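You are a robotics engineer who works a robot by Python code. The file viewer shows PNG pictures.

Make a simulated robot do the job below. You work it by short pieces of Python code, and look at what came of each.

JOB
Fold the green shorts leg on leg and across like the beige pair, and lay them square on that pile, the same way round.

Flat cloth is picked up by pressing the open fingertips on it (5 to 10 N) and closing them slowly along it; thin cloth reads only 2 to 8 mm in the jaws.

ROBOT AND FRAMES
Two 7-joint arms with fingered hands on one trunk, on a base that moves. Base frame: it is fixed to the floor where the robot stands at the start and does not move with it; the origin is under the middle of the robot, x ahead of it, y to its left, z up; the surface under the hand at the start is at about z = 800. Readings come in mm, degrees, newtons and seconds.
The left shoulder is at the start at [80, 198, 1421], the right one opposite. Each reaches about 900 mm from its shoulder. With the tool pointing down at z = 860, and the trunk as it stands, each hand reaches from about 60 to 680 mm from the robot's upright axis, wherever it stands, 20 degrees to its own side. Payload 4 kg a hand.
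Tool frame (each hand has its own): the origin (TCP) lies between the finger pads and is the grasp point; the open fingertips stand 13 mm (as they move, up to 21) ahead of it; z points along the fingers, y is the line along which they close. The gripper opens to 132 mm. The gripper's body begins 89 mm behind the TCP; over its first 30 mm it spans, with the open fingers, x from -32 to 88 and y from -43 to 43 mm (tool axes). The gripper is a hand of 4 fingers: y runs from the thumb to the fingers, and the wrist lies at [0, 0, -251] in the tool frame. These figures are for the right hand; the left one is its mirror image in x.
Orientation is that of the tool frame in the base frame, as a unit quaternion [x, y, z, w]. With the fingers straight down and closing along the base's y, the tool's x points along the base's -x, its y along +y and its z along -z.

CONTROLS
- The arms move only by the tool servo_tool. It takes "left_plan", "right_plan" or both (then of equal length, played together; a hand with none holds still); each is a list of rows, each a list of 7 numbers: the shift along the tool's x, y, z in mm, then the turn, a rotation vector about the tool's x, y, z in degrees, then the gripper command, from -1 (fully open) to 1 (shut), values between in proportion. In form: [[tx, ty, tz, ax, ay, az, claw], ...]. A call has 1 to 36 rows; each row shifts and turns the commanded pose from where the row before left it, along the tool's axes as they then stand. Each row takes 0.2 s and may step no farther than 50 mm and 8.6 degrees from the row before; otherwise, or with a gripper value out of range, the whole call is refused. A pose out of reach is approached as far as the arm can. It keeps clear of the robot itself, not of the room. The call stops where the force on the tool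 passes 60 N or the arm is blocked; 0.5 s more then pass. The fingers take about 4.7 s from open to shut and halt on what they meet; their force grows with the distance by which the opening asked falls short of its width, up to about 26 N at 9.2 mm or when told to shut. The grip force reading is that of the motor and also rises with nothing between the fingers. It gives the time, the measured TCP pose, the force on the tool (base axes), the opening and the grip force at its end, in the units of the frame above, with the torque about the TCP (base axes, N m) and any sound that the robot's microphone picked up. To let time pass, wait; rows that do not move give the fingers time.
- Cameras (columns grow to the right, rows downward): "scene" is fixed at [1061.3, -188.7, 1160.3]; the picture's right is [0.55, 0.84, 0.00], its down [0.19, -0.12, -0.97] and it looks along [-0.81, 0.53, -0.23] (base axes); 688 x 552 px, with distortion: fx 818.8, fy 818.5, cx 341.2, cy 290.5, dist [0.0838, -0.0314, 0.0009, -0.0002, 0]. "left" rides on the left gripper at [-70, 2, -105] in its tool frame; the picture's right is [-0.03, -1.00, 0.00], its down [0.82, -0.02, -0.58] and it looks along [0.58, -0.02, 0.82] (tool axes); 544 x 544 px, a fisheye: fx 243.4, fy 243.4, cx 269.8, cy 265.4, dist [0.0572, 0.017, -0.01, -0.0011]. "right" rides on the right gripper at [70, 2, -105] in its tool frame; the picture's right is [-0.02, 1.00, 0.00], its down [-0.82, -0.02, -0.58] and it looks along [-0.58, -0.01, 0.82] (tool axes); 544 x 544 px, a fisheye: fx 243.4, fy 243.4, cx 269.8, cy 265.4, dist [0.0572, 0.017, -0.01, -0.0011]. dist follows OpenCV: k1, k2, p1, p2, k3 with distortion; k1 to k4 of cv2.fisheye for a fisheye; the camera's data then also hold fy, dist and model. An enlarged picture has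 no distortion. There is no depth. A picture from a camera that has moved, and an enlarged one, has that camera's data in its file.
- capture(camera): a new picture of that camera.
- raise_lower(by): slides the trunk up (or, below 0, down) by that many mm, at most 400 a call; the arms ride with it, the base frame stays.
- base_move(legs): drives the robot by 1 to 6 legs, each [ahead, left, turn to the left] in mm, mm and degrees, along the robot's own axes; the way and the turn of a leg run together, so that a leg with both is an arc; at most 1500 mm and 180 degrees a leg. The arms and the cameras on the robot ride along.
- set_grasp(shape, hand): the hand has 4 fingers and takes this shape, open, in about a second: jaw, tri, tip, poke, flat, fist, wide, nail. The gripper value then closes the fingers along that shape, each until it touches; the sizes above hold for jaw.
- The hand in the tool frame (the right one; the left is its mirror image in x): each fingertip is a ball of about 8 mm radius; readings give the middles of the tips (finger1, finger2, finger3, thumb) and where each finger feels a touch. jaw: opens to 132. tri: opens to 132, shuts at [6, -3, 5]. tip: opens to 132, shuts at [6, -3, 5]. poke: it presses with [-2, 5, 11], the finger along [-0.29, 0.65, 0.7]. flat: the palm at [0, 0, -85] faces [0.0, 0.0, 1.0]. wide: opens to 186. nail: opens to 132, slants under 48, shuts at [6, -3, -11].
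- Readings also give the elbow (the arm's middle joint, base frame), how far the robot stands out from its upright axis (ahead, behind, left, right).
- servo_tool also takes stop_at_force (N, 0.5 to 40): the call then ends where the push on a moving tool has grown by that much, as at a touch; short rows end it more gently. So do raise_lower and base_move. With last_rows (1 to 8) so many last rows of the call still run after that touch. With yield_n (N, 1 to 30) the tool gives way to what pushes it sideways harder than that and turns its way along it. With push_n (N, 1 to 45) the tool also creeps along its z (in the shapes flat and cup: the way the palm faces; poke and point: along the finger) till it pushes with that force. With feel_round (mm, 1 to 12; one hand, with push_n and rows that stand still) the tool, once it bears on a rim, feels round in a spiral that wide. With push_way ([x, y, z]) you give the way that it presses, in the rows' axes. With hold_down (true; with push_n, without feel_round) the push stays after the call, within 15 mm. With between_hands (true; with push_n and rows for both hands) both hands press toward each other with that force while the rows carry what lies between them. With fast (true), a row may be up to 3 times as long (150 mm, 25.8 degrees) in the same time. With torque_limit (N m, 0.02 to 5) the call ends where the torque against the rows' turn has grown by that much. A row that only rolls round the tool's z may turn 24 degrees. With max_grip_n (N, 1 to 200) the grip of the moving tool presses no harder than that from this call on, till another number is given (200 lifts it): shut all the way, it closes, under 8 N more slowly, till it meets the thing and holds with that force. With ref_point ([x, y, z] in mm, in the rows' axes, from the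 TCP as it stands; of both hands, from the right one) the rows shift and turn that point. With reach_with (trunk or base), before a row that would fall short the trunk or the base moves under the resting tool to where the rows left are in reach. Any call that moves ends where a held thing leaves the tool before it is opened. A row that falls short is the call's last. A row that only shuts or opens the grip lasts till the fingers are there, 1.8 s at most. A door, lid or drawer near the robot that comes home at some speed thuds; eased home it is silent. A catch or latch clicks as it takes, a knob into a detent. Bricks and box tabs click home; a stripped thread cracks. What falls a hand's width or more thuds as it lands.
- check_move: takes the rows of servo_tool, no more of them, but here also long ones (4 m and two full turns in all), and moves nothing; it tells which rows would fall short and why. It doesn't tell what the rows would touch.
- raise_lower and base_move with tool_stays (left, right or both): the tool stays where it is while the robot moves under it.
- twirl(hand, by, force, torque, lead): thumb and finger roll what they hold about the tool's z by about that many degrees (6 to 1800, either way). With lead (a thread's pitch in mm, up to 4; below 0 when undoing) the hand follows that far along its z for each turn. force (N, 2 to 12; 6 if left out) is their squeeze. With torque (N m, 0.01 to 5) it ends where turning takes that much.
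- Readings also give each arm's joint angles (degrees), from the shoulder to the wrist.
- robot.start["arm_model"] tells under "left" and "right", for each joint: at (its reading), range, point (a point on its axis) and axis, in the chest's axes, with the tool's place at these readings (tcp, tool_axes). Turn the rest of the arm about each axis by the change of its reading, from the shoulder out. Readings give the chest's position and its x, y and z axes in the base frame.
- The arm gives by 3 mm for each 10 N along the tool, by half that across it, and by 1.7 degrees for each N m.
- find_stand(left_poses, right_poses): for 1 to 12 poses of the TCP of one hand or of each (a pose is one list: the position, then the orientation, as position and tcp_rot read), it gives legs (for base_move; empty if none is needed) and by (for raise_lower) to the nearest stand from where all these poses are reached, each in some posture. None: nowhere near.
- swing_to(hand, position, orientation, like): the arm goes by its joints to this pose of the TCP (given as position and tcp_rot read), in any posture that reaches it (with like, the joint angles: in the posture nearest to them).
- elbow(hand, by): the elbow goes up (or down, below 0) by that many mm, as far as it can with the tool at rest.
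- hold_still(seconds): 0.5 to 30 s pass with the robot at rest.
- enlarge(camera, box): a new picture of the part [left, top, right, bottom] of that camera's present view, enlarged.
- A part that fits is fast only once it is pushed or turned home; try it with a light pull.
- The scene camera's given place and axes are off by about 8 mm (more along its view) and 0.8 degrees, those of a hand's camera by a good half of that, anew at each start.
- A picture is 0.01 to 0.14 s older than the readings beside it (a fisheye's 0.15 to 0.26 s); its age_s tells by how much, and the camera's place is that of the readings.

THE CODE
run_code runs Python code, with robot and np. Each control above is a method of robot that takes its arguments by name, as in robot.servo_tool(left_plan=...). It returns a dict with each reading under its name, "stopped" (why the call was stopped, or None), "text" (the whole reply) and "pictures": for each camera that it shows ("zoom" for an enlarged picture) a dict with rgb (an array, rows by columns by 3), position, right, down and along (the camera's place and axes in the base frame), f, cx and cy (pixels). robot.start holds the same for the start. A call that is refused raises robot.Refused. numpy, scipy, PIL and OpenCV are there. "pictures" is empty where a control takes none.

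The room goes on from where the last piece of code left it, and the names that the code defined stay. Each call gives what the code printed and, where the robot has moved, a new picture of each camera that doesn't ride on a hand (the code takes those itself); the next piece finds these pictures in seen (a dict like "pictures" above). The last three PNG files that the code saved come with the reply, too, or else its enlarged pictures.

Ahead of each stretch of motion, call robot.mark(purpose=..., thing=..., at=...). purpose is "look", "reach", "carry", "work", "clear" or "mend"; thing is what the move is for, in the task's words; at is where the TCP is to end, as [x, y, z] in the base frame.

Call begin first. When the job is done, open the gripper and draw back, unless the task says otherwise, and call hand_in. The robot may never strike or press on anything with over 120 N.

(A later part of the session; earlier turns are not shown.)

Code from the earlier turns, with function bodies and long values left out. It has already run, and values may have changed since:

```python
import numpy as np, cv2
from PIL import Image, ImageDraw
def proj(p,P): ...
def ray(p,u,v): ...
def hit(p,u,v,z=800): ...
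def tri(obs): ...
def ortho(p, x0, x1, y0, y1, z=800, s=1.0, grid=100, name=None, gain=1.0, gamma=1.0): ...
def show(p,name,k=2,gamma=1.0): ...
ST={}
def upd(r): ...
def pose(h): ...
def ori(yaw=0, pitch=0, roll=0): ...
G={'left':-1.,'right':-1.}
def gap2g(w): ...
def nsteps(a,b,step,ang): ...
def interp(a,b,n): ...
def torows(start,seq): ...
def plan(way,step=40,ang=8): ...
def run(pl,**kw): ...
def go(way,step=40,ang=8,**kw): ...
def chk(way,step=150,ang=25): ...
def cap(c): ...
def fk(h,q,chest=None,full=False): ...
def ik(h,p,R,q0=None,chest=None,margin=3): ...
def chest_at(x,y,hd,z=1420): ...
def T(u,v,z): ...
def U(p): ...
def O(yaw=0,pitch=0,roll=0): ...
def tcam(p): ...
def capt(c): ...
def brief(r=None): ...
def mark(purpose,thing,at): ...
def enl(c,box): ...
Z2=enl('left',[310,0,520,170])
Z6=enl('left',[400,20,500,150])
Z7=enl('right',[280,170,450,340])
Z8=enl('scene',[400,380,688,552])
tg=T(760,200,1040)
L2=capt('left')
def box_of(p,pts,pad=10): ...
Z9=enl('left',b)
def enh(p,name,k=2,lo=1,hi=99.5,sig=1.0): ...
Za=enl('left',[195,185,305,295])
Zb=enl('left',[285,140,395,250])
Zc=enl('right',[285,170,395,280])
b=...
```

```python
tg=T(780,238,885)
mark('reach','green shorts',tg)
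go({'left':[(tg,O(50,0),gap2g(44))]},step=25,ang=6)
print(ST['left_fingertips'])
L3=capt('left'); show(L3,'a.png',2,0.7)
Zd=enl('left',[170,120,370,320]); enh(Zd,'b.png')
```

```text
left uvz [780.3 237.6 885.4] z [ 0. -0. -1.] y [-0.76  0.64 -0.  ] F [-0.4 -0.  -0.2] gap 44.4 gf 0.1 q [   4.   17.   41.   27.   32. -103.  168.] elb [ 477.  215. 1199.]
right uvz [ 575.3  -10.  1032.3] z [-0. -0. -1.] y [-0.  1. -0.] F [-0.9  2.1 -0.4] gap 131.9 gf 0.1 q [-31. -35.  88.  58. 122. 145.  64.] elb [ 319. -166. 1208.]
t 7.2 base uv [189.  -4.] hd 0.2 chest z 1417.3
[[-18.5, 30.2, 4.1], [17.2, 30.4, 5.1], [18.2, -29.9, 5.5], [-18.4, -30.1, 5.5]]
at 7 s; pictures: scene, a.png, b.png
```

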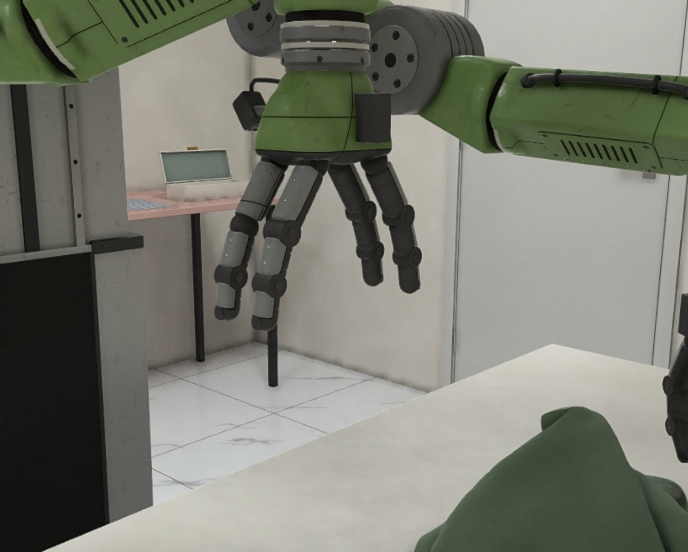

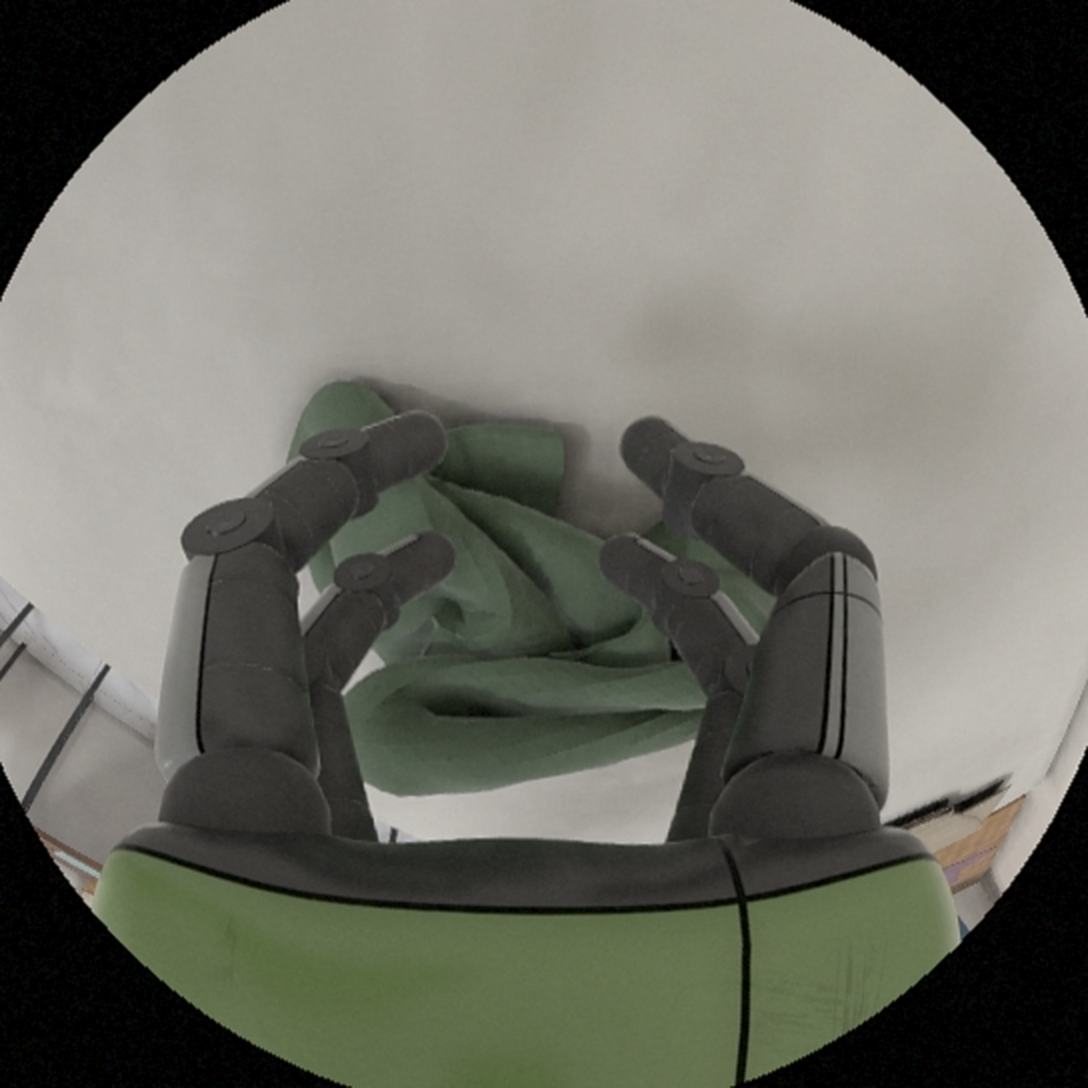

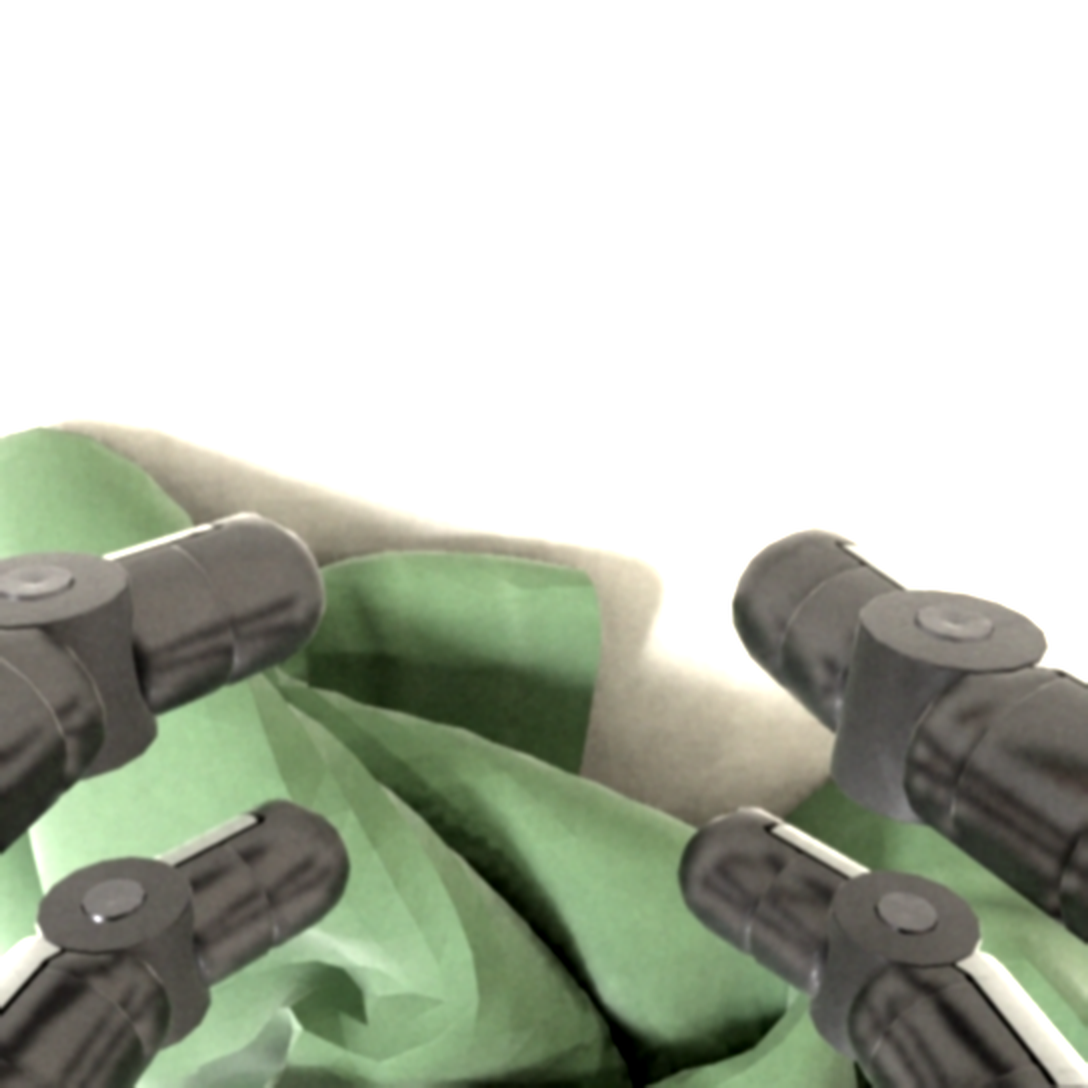

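```python
print('corner',tri([(Za,555/2,55/2),(Z6,208/2,183/2),(Zd,592/2,573/2)]))
print('corner',tri([(Za,555/2,55/2),(Zd,592/2,573/2)]))
print('seam',tri([(Za,378/2,268/2),(Zd,345/2,590/2)]))
for nm,(a,b) in dict(corner=(592,573),waist=(580,775),seam=(345,590),side=(400,553)).items():
    print(nm,hit(Zd,a/2,b/2,806).round())
def tips(h):
    p,R=pose(h); return np.array([U(p+R.apply(t)) for t in ST[h+'_fingertips']])
print(proj(Zd,tips('left'))*2)
ortho(Zd,700,840,160,300,z=806,s=6,grid=20,name='a.png',gain=1.7)
ortho(Za,700,840,160,300,z=806,s=6,grid=20,name='b.png',gain=1.7)
```

```text
corner (array([781.86332744, 227.55419237, 813.70852304]), [0.4, 1.2, 1.1])
corner (array([782.05022147, 227.25810772, 815.86917951]), [0.2, 0.2])
seam (array([752.38333394, 252.45069972, 824.89277832]), [0.6, 0.6])
corner [779. 224. 806.]
waist [752. 191. 806.]
seam [744. 248. 806.]
side [756. 247. 806.]
[[262.66231003 596.70632596]
 [296.82321916 860.72340108]
 [783.80459313 874.89034277]
 [836.93724507 605.30481002]]
at 7 s; pictures: a.png, b.png
```

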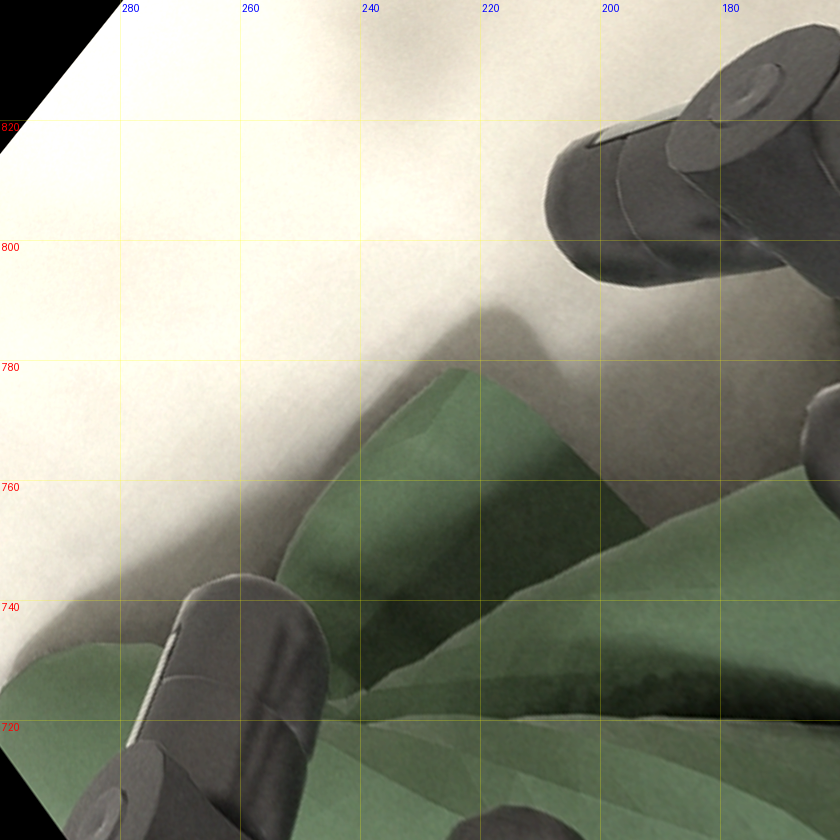

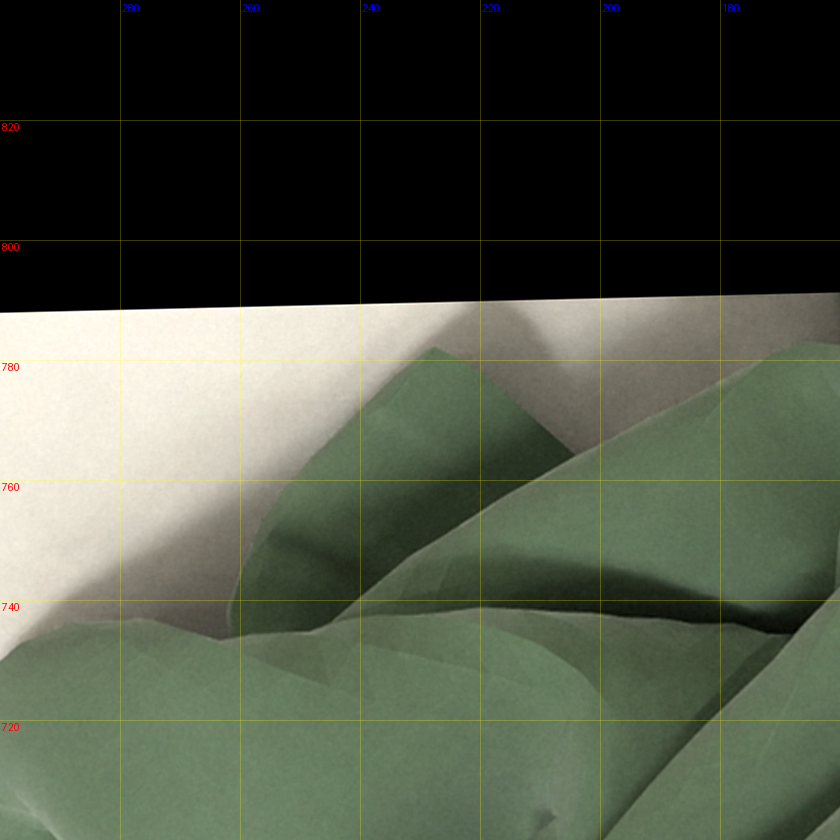

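```python
tg=T(781.5,239.5,812)
mark('reach','green shorts',tg)
go({'left':[(T(781.5,239.5,835),O(50,0),gap2g(36))]},step=20)
r=go({'left':[(T(781.5,239.5,800),O(50,0),gap2g(36))]},step=4,stop_at_force=6)
print(r['text'])
L4=capt('left'); 
Ze=enl('left',[170,150,370,350]); show(Ze,'b.png',2,0.6)
```

```text
left uvz [781.6 239.4 835. ] z [ 0. -0. -1.] y [-0.76  0.65 -0.  ] F [ 0.9  0.1 -0.3] gap 34.5 gf 0.1 q [  4.  24.  29.  23.  27. -91. 162.] elb [ 491.  217. 1193.]
right uvz [ 575.4   -9.9 1032.3] z [-0. -0. -1.] y [-0.  1. -0.] F [-0.8  2.3 -0.6] gap 131.9 gf 0.0 q [-31. -35.  88.  58. 122. 145.  64.] elb [ 319. -166. 1208.]
t 8.3 base uv [189.  -4.] hd 0.2 chest z 1417.3
STOPPED: stopped in row 7 (left hand): the force on the tool changed by as much as was asked; the commanded pose now lies on the row's line, as far along as the tool got
left uvz [783.4 239.2 816.5] z [-0. -0. -1.] y [-0.77  0.64  0.  ] F [ 0.6 -1.1  1.3] gap 34.9 gf 0.0 q [  4.  29.  23.  20.  25. -86. 161.] elb [ 502.  217. 1196.]
right uvz [ 575.8  -10.  1032.1] z [-0. -0. -1.] y [-0.  1. -0.] F [-1.9  2.  -0.2] gap 131.9 gf 0.1 q [-31. -35.  88.  58. 122. 145.  64.] elb [ 320. -165. 1208.]
t 10.2 base uv [189.  -4.] hd 0.2 chest z 1417.2
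time_s: 10.2
left_position: [707.4, 413.0, 816.5]
left_tcp_rot: [-0.527, 0.85, 0.0, -0.002]
left_wrist_force: [0.8, -0.9, 1.3]
left_torque: [0.05, 0.31, 0.1]
left_finger_gap: 34.9
left_grasp_force: 0.0
left_shape: jaw
left_fingertips: [[-18.2, 25.8, 4.6], [17.3, 25.6, 5.6], [18.0, -26.2, 4.6], [-18.1, -27.0, 6.3]]
left_joint angles: [4.2, 29.3, 22.7, 20.5, 25.1, -86.2, 160.9]
left_elbow: [439.0, 327.0, 1196.0]
right_position: [562.7, 122.7, 1032.1]
right_tcp_rot: [-0.118, 0.993, -0.001, -0.002]
right_wrist_force: [-2.3, 1.5, -0.2]
right_torque: [-0.28, -0.37, 0.1]
right_finger_gap: 131.9
right_grasp_force: 0.1
right_shape: jaw
right_fingertips: [[18.1, 74.4, 4.7], [-18.0, 74.7, 5.1], [-17.9, -74.4, 5.5], [18.2, -73.9, 4.7]]
right_joint angles: [-31.2, -34.9, 88.2, 57.9, 122.4, 144.7, 63.5]
right_elbow: [349.0, -87.0, 1208.0]
left joints allow a turn about the tool's z of: [330.0, -10.0]
trunk travel left (down, up): [-827.0, 13.0]
robot x, y, heading: [185.0, 39.6, 13.5]
stands out: [660.0, 280.0, 320.0, 330.0]
chest position: [185.5, 45.3, 1417.2]
chest axes: [[0.9722, 0.2342, -0.0025], [-0.2342, 0.9722, -0.0005], [0.0023, 0.001, 1.0]]
stopped in row 7 (left hand): the force on the tool changed by as much as was asked; the commanded pose now lies on the row's line, as far along as the tool got
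at 10 s; pictures: scene, b.png
```

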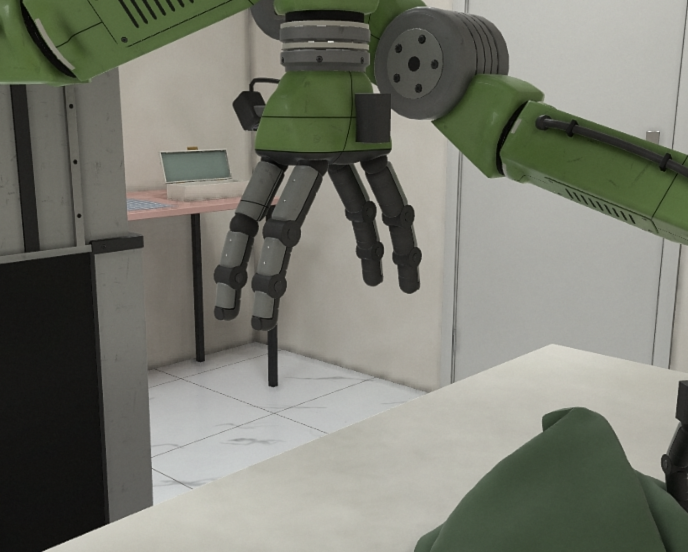

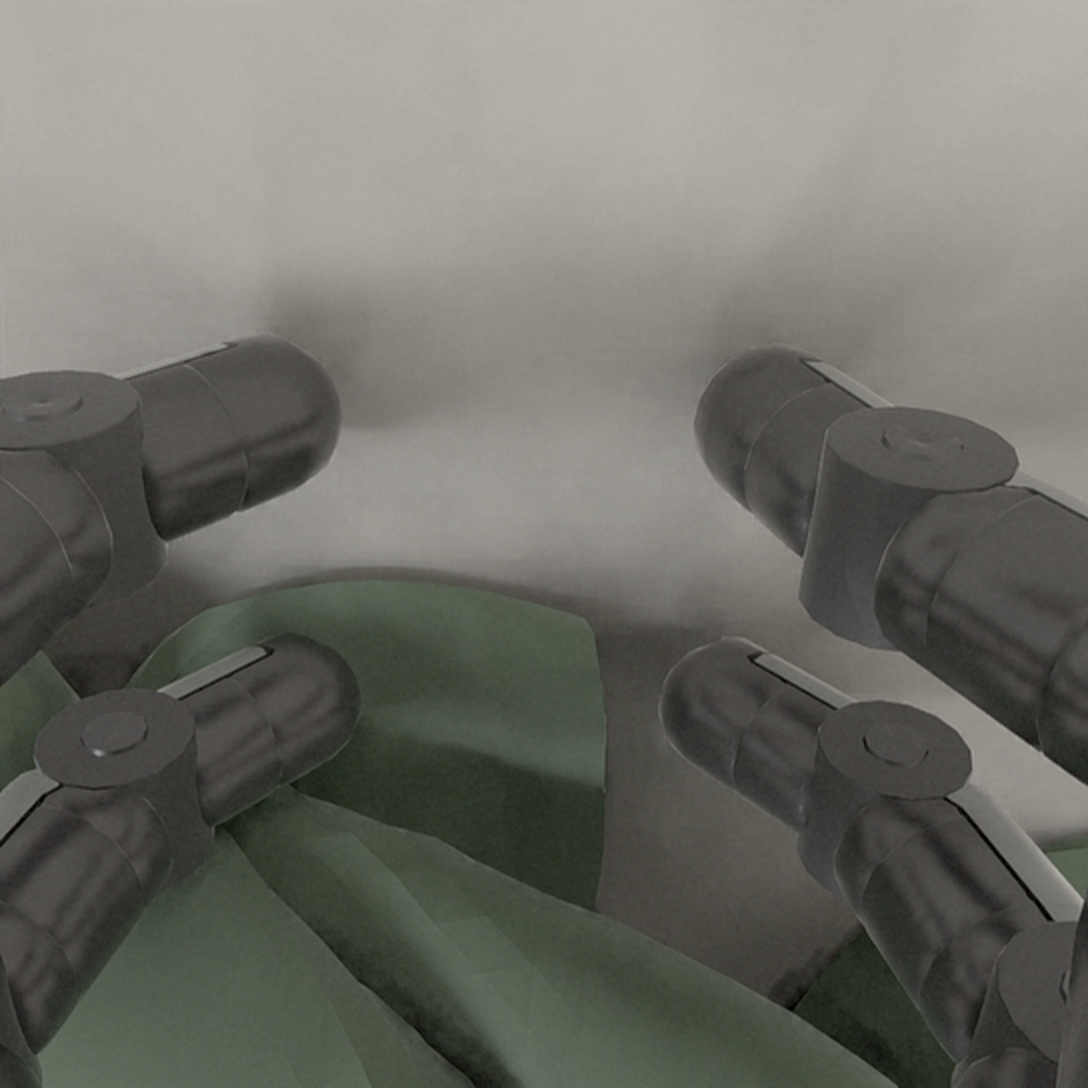

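```python
def pinch(hands,push=6,n=8,pre=3,post=3,g1=1.0,**kw):
    pl={}
    for h in hands:
        g0=G[h]
        pl[h+'_plan']=[[0,0,0,0,0,0,g0]]*pre+[[0,0,0,0,0,0,float(g0+(g1-g0)*(i+1)/n)] for i in range(n)]+[[0,0,0,0,0,0,g1]]*post
    r=run(pl,push_n=push,**kw); brief(r)
    for h in hands: print(h,ST[h+'_fingertips'],{k:v for k,v in r.items() if 'touch' in k})
    return r
mark('work','green shorts',pose('left')[0])
r=pinch(['left'])
Ze=enl('left',[170,150,370,350]); show(Ze,'b.png',2,0.6)
print(r['text'])
```

```text
left uvz [782.9 238.9 815.2] z [ 0. -0. -1.] y [-0.77  0.64 -0.  ] F [0.5 0.9 5.7] gap 0.0 gf 26.4 q [  4.  29.  22.  21.  25. -86. 161.] elb [ 502.  217. 1195.]
right uvz [ 575.   -10.1 1032.5] z [-0. -0. -1.] y [-0.  1. -0.] F [-2.5  1.6  0.2] gap 131.9 gf 0.0 q [-31. -35.  88.  58. 122. 145.  64.] elb [ 320. -165. 1208.]
t 15.5 base uv [189.  -4.] hd 0.3 chest z 1417.3
left [[-18.0, 5.7, 6.0], [18.1, 9.4, 2.9], [18.1, -7.0, 3.3], [-18.5, -3.1, 6.5]] {}
time_s: 15.5
left_position: [706.9, 412.6, 815.2]
left_tcp_rot: [-0.527, 0.85, -0.001, 0.0]
left_wrist_force: [0.3, 1.0, 5.7]
left_mean force: [-0.03, 0.25, 5.53]
left_torque: [-0.11, 0.26, 0.05]
left_finger_gap: 0.0
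left_grasp_force: 26.4
left_shape: jaw
left_fingertips: [[-18.0, 5.7, 6.0], [18.1, 9.4, 2.9], [18.1, -7.0, 3.3], [-18.5, -3.1, 6.5]]
left_joint angles: [4.2, 29.2, 22.5, 20.6, 24.9, -85.6, 160.6]
left_elbow: [439.0, 327.1, 1195.0]
right_position: [561.9, 122.4, 1032.5]
right_tcp_rot: [-0.118, 0.993, -0.001, -0.001]
right_wrist_force: [-2.8, 1.0, 0.2]
right_mean force: [-2.88, 1.74, 0.37]
right_torque: [-0.12, -0.45, 0.1]
right_finger_gap: 131.9
right_grasp_force: 0.0
right_shape: jaw
right_fingertips: [[18.1, 74.4, 4.7], [-18.0, 74.7, 5.1], [-17.9, -74.4, 5.5], [18.2, -73.9, 4.7]]
right_joint angles: [-31.2, -34.9, 88.2, 57.9, 122.4, 144.7, 63.5]
right_elbow: [349.0, -87.0, 1208.0]
left joints allow a turn about the tool's z of: [330.0, -10.0]
trunk travel left (down, up): [-827.0, 13.0]
robot x, y, heading: [185.0, 39.6, 13.6]
stands out: [660.0, 280.0, 320.0, 330.0]
chest position: [184.3, 44.8, 1417.3]
chest axes: [[0.9722, 0.2343, -0.0015], [-0.2343, 0.9722, -0.0003], [0.0014, 0.0007, 1.0]]
at 16 s; pictures: scene, b.png
```

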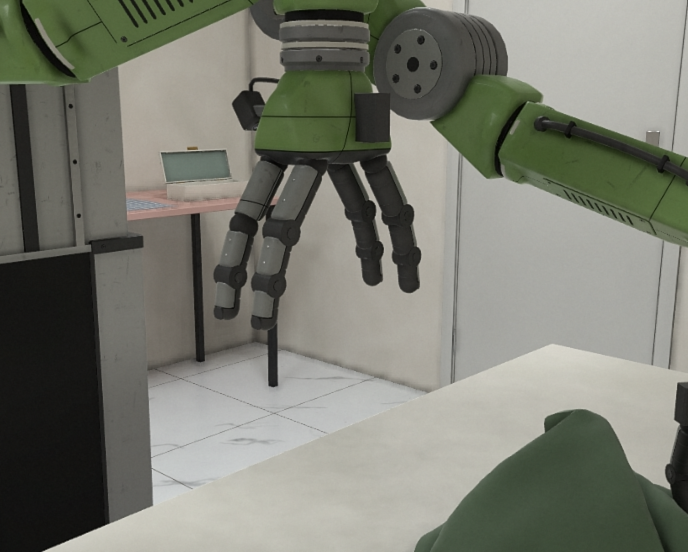

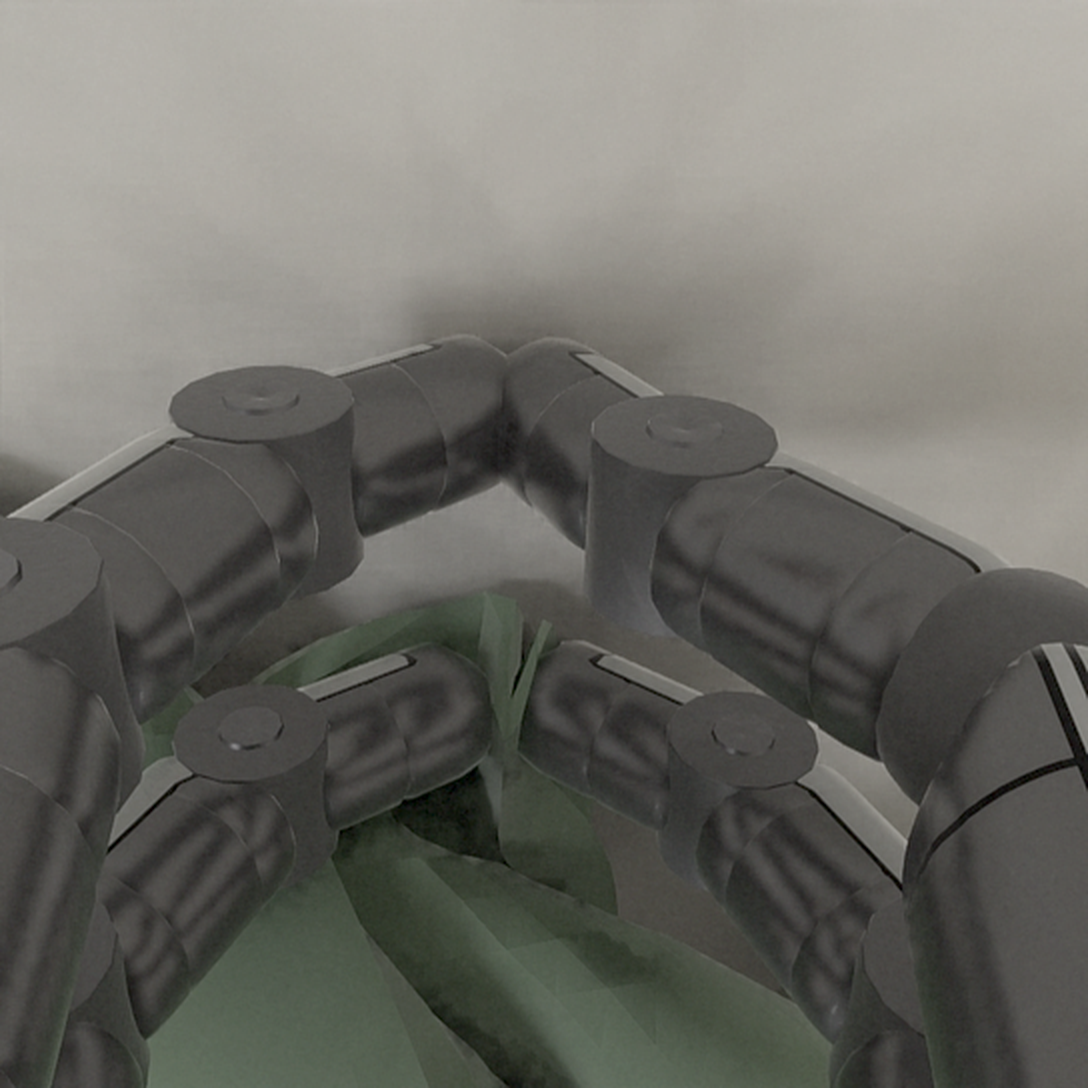

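```python
def pairgap(h):
    t=np.array(ST[h+'_fingertips']); return np.round([t[0,1]-t[3,1],t[1,1]-t[2,1]],1)
tg=T(740,220,1130)
mark('work','green shorts',tg)
r=go({'left':[(T(785,242,870),O(48,0),1),(T(770,235,980),O(35,0),1)]},step=[12,22])
print(pairgap('left'))
if not r['stopped'] and pairgap('left')[1]>12:
    r=go({'left':[(tg,O(20,10),1)]},step=25); print(pairgap('left'))
R3=capt('right'); show(R3,'a.png',2,0.7)
L5=capt('left'); show(L5,'b.png',2,0.7)
```

```text
left uvz [768.4 234.5 978.3] z [ 0.01  0.   -1.  ] y [-0.57  0.82 -0.  ] F [-0.4  0.2 -2. ] gap 0.0 gf 26.1 q [   4.    8.   62.   28.   41. -121.  162.] elb [ 458.  212. 1224.]
right uvz [ 575.3  -10.2 1032. ] z [-0. -0. -1.] y [-0.  1. -0.] F [-0.6  1.8 -0.5] gap 131.9 gf 0.0 q [-31. -35.  88.  58. 122. 145.  63.] elb [ 320. -165. 1207.]
t 18.2 base uv [189.  -4.] hd 0.2 chest z 1415.3
[ 8.8 16.4]
left uvz [ 740.6  220.4 1129.8] z [ 0.16  0.05 -0.99] y [-0.34  0.94 -0.  ] F [ 0.5  0.2 -2.9] gap 0.0 gf 26.0 q [   1.   -8.   91.   36.   52. -142.  163.] elb [ 414.  201. 1262.]
right uvz [ 575.3  -10.  1032.6] z [-0. -0. -1.] y [-0.  1. -0.] F [-1.8  0.1  0.8] gap 131.9 gf 0.0 q [-31. -35.  90.  57. 122. 145.  64.] elb [ 320. -165. 1208.]
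t 20.2 base uv [189.  -4.] hd 0.2 chest z 1413.4
[ 8.8 16.4]
at 21 s; pictures: scene, a.png, b.png
```

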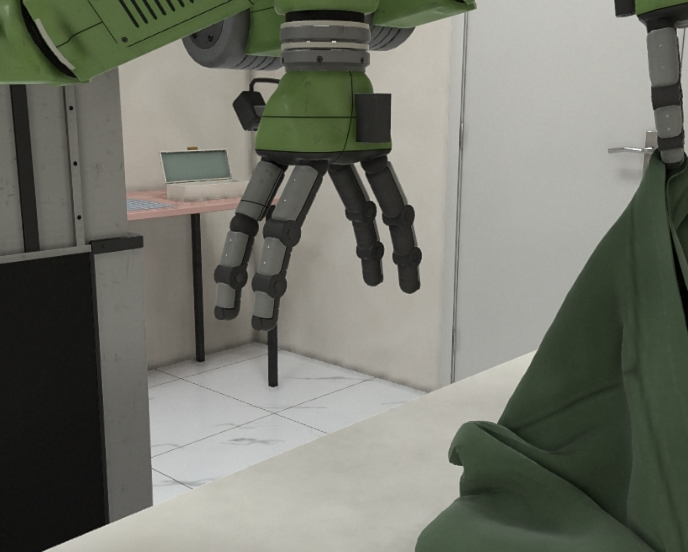

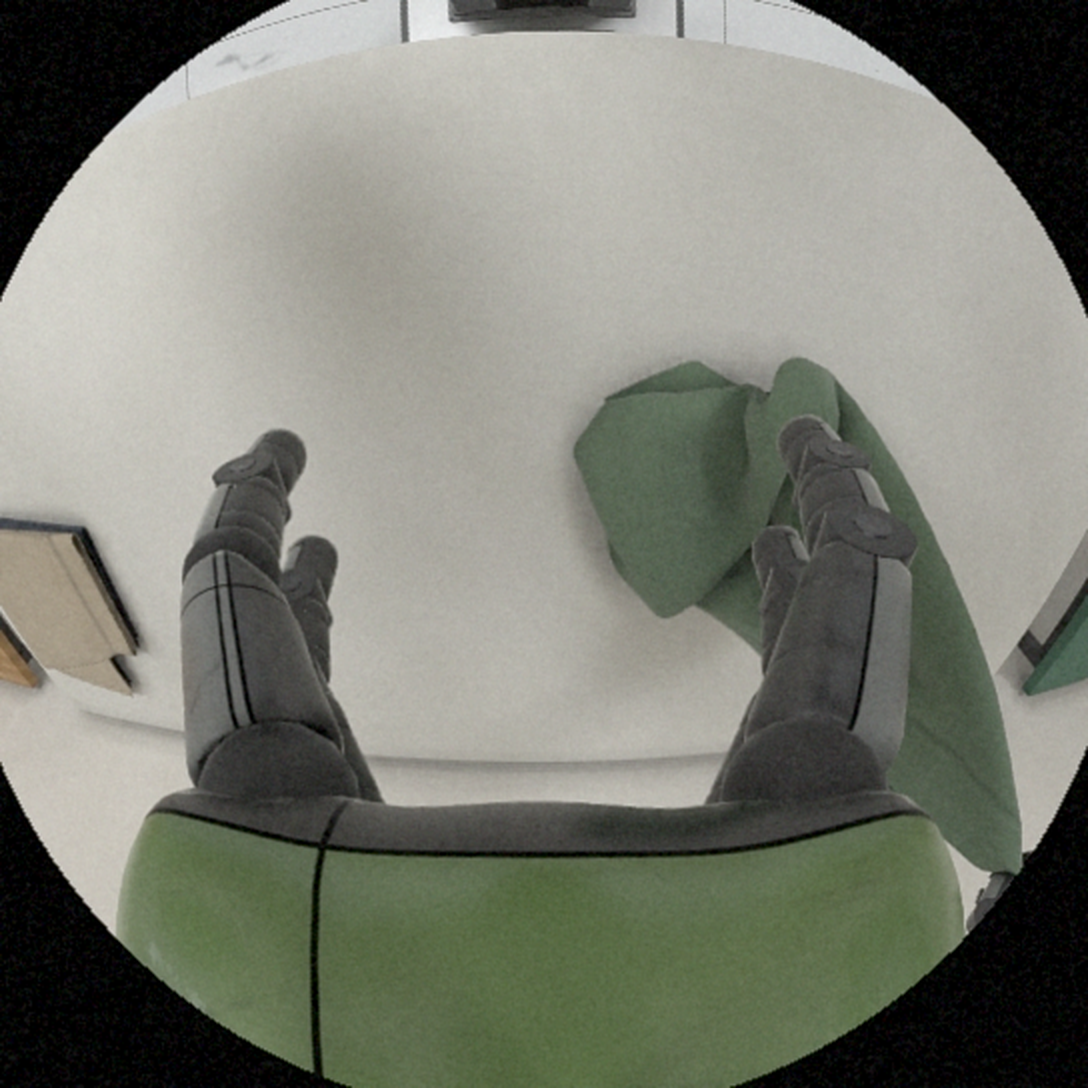

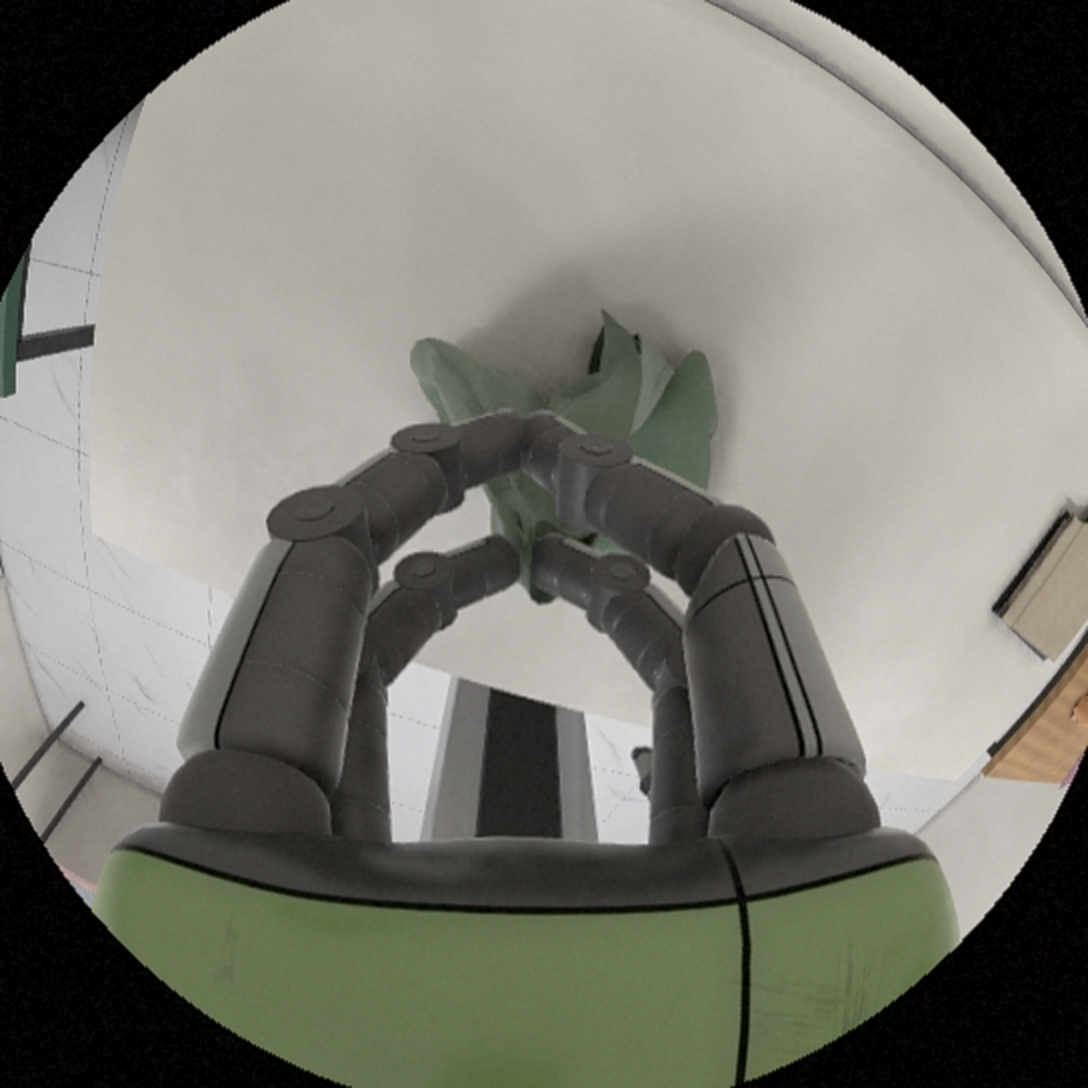

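```python
Zf=enl('left',[270,130,380,240]); enh(Zf,'a.png')
Zg=enl('scene',[400,140,688,552]); enh(Zg,'b.png',1.8)
Zh=enl('right',[280,170,520,440]); enh(Zh,'c.png')
```

```text
at 21 s; pictures: a.png, b.png, c.png
```

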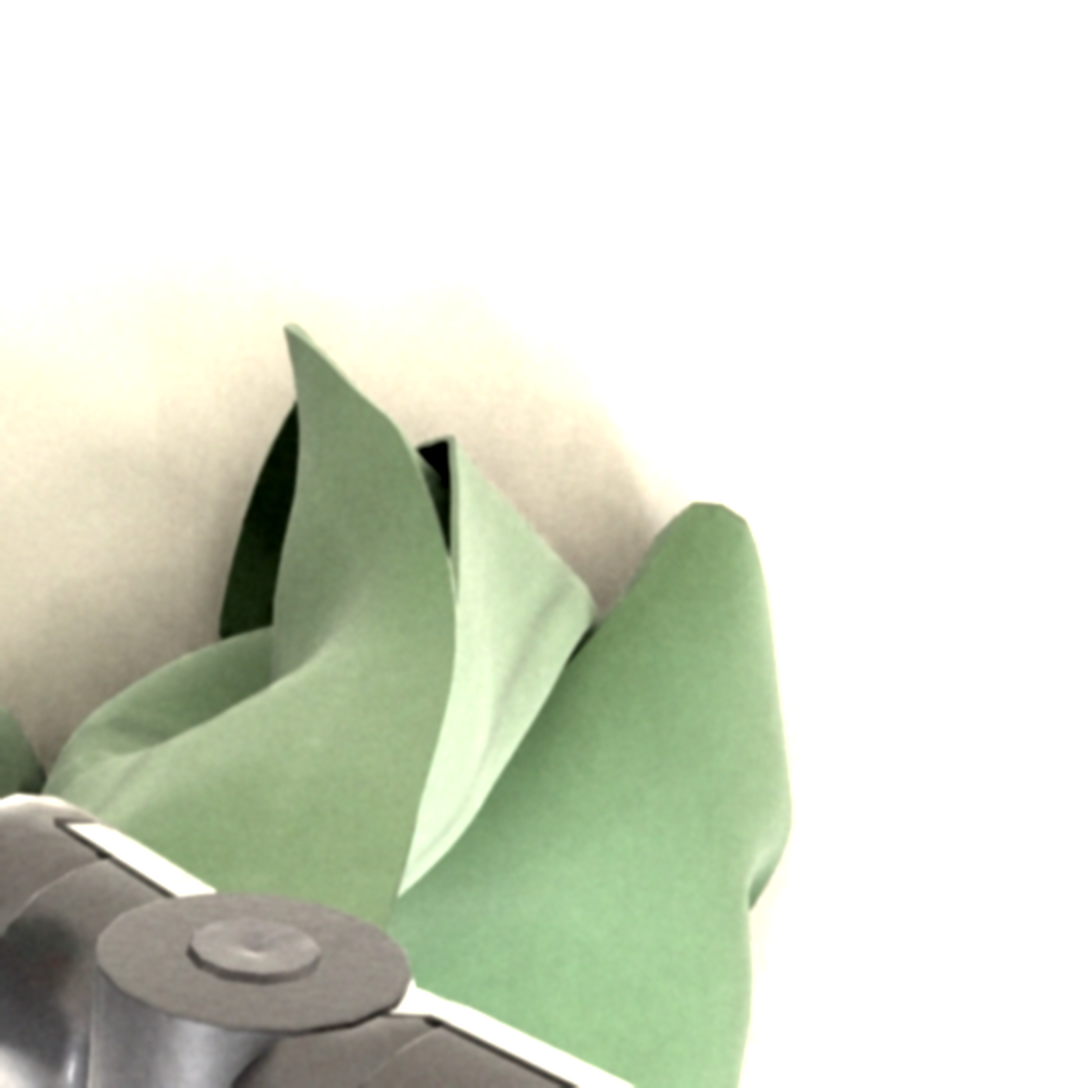

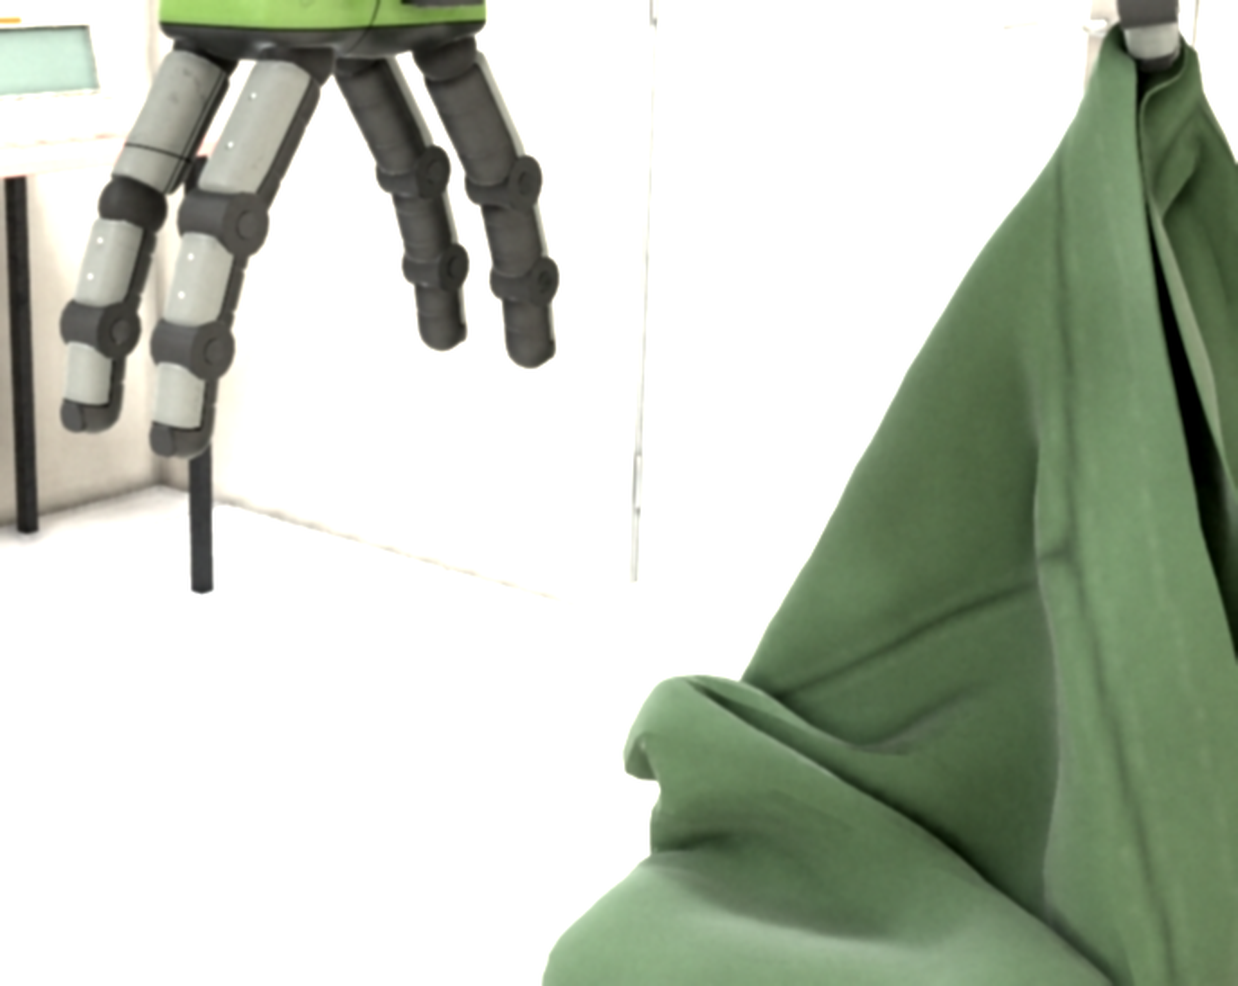

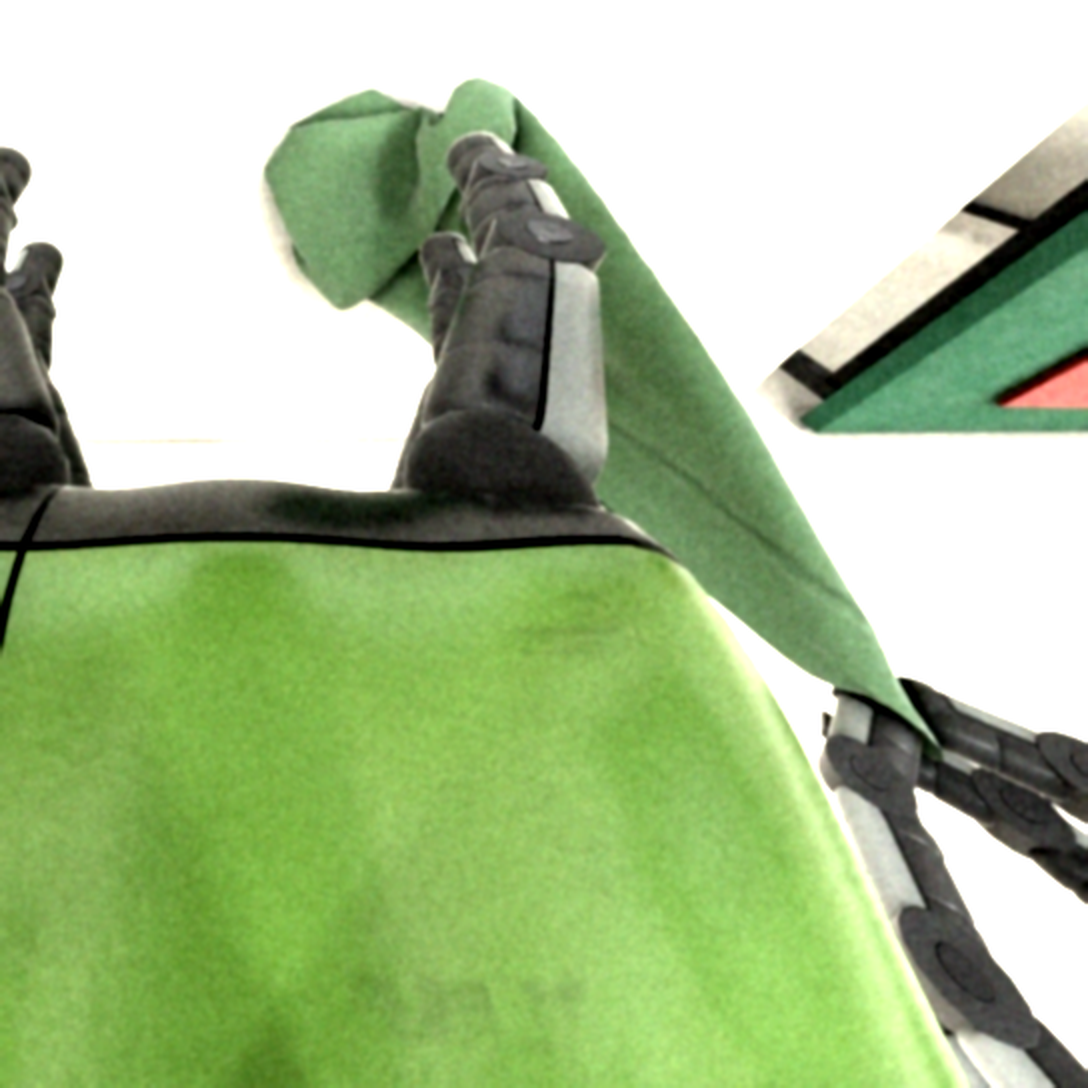

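```python
for p,o in [((760,150,1520),(-10,80)),((760,150,1520),(-10,60)),((740,150,1520),(-20,90)),((800,150,1520),(-20,70))]:
    print(p,o,ik('left',T(*p),O(*o)))
for p,o in [((640,-100,1130),(50,45)),((660,-80,1130),(60,50)),((700,-100,1130),(70,60)),((760,80,1130),(70,60)),((760,80,1130),(45,60))]:
    print(p,o,ik('right',T(*p),O(*o)))
chk({'left':[(T(760,190,1300),O(5,45),1),(T(760,150,1520),O(-10,80),1)],'right':[(T(610,-70,1080),O(25,20),-.6),(T(660,-90,1130),O(55,45),-.2)]})
```

```text
(760, 150, 1520) (-10, 80) (array([  -1.,    6.,   77.,   92.,   48., -118.,  129.]), 0.0, 0.0)
(760, 150, 1520) (-10, 60) (array([  -2.,   20.,   90.,   62.,   68., -148.,  149.]), 0.0, 0.0)
(740, 150, 1520) (-20, 90) (array([  9.,  -4.,  74., 101.,  60., -99., 116.]), 0.0, 0.0)
(800, 150, 1520) (-20, 70) (array([   6.,   14.,   89.,   62.,   64., -118.,  123.]), 0.0, 0.0)
(640, -100, 1130) (50, 45) (array([  9.,   6.,  -5., 144., 161., 147.,  -1.]), 0.5, 0.5)
(660, -80, 1130) (60, 50) (array([  8.,  17., -12., 140., 161., 154., -11.]), 6.1, 5.3)
(700, -100, 1130) (70, 60) (array([ 11.,  26., -12., 125., 161., 161., -29.]), 7.0, 14.6)
(760, 80, 1130) (70, 60) (array([-18.,  33., -12., 117., 161., 129.,  10.]), 20.8, 19.4)
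(760, 80, 1130) (45, 60) (array([-26.,  20., -12., 126., 161.,  95.,  49.]), 8.9, 8.0)
every row is in reach
left fingertips at the last pose, as now bent (base frame): [[713.0, 325.0, 1536.0], [704.0, 328.0, 1502.0], [706.0, 312.0, 1501.0], [714.0, 316.0, 1536.0]]
right fingertips at the last pose, as now bent (base frame): [[590.0, 82.0, 1114.0], [599.0, 106.0, 1139.0], [737.0, 51.0, 1140.0], [727.0, 28.0, 1114.0]]
at 21 s; pictures: scene
```

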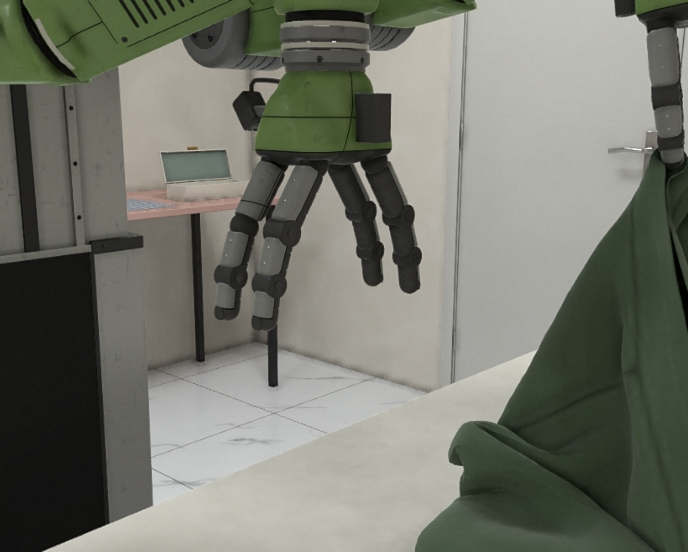

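```python
tg=T(730,100,1500)
mark('work','green shorts',tg)
way={'left':[(T(750,170,1310),O(0,50),1),(tg,O(-25,85),1)]}
print(ik('left',tg,O(-25,85)))
r=go(way,step=28,ang=6); print(pairgap('left'))
R4=capt('right'); show(R4,'a.png',2,0.7)
L6=capt('left'); show(L6,'b.png',2,0.7)
Zg=enl('scene',[380,0,688,552]); enh(Zg,'c.png',1.8)
```

```text
(array([   2.,  -13.,   85.,   95.,   58., -100.,  115.]), 0.0, 0.0)
left uvz [ 729.8   98.2 1499.6] z [ 0.9  -0.42 -0.09] y [0.43 0.9  0.  ] F [ 0.2  0.1 -4.1] gap 0.0 gf 26.1 q [  1. -19.  92.  91.  56. -97. 112.] elb [ 382.  202. 1239.]
right uvz [ 575.6  -10.1 1032.2] z [-0. -0. -1.] y [-0.  1. -0.] F [-1.2  2.7 -0.1] gap 131.9 gf 0.0 q [-31. -35.  90.  57. 122. 145.  64.] elb [ 320. -165. 1208.]
t 24.7 base uv [189.  -4.] hd 0.2 chest z 1413.4
[ 8.8 15.7]
at 27 s; pictures: scene, a.png, b.png, c.png
```

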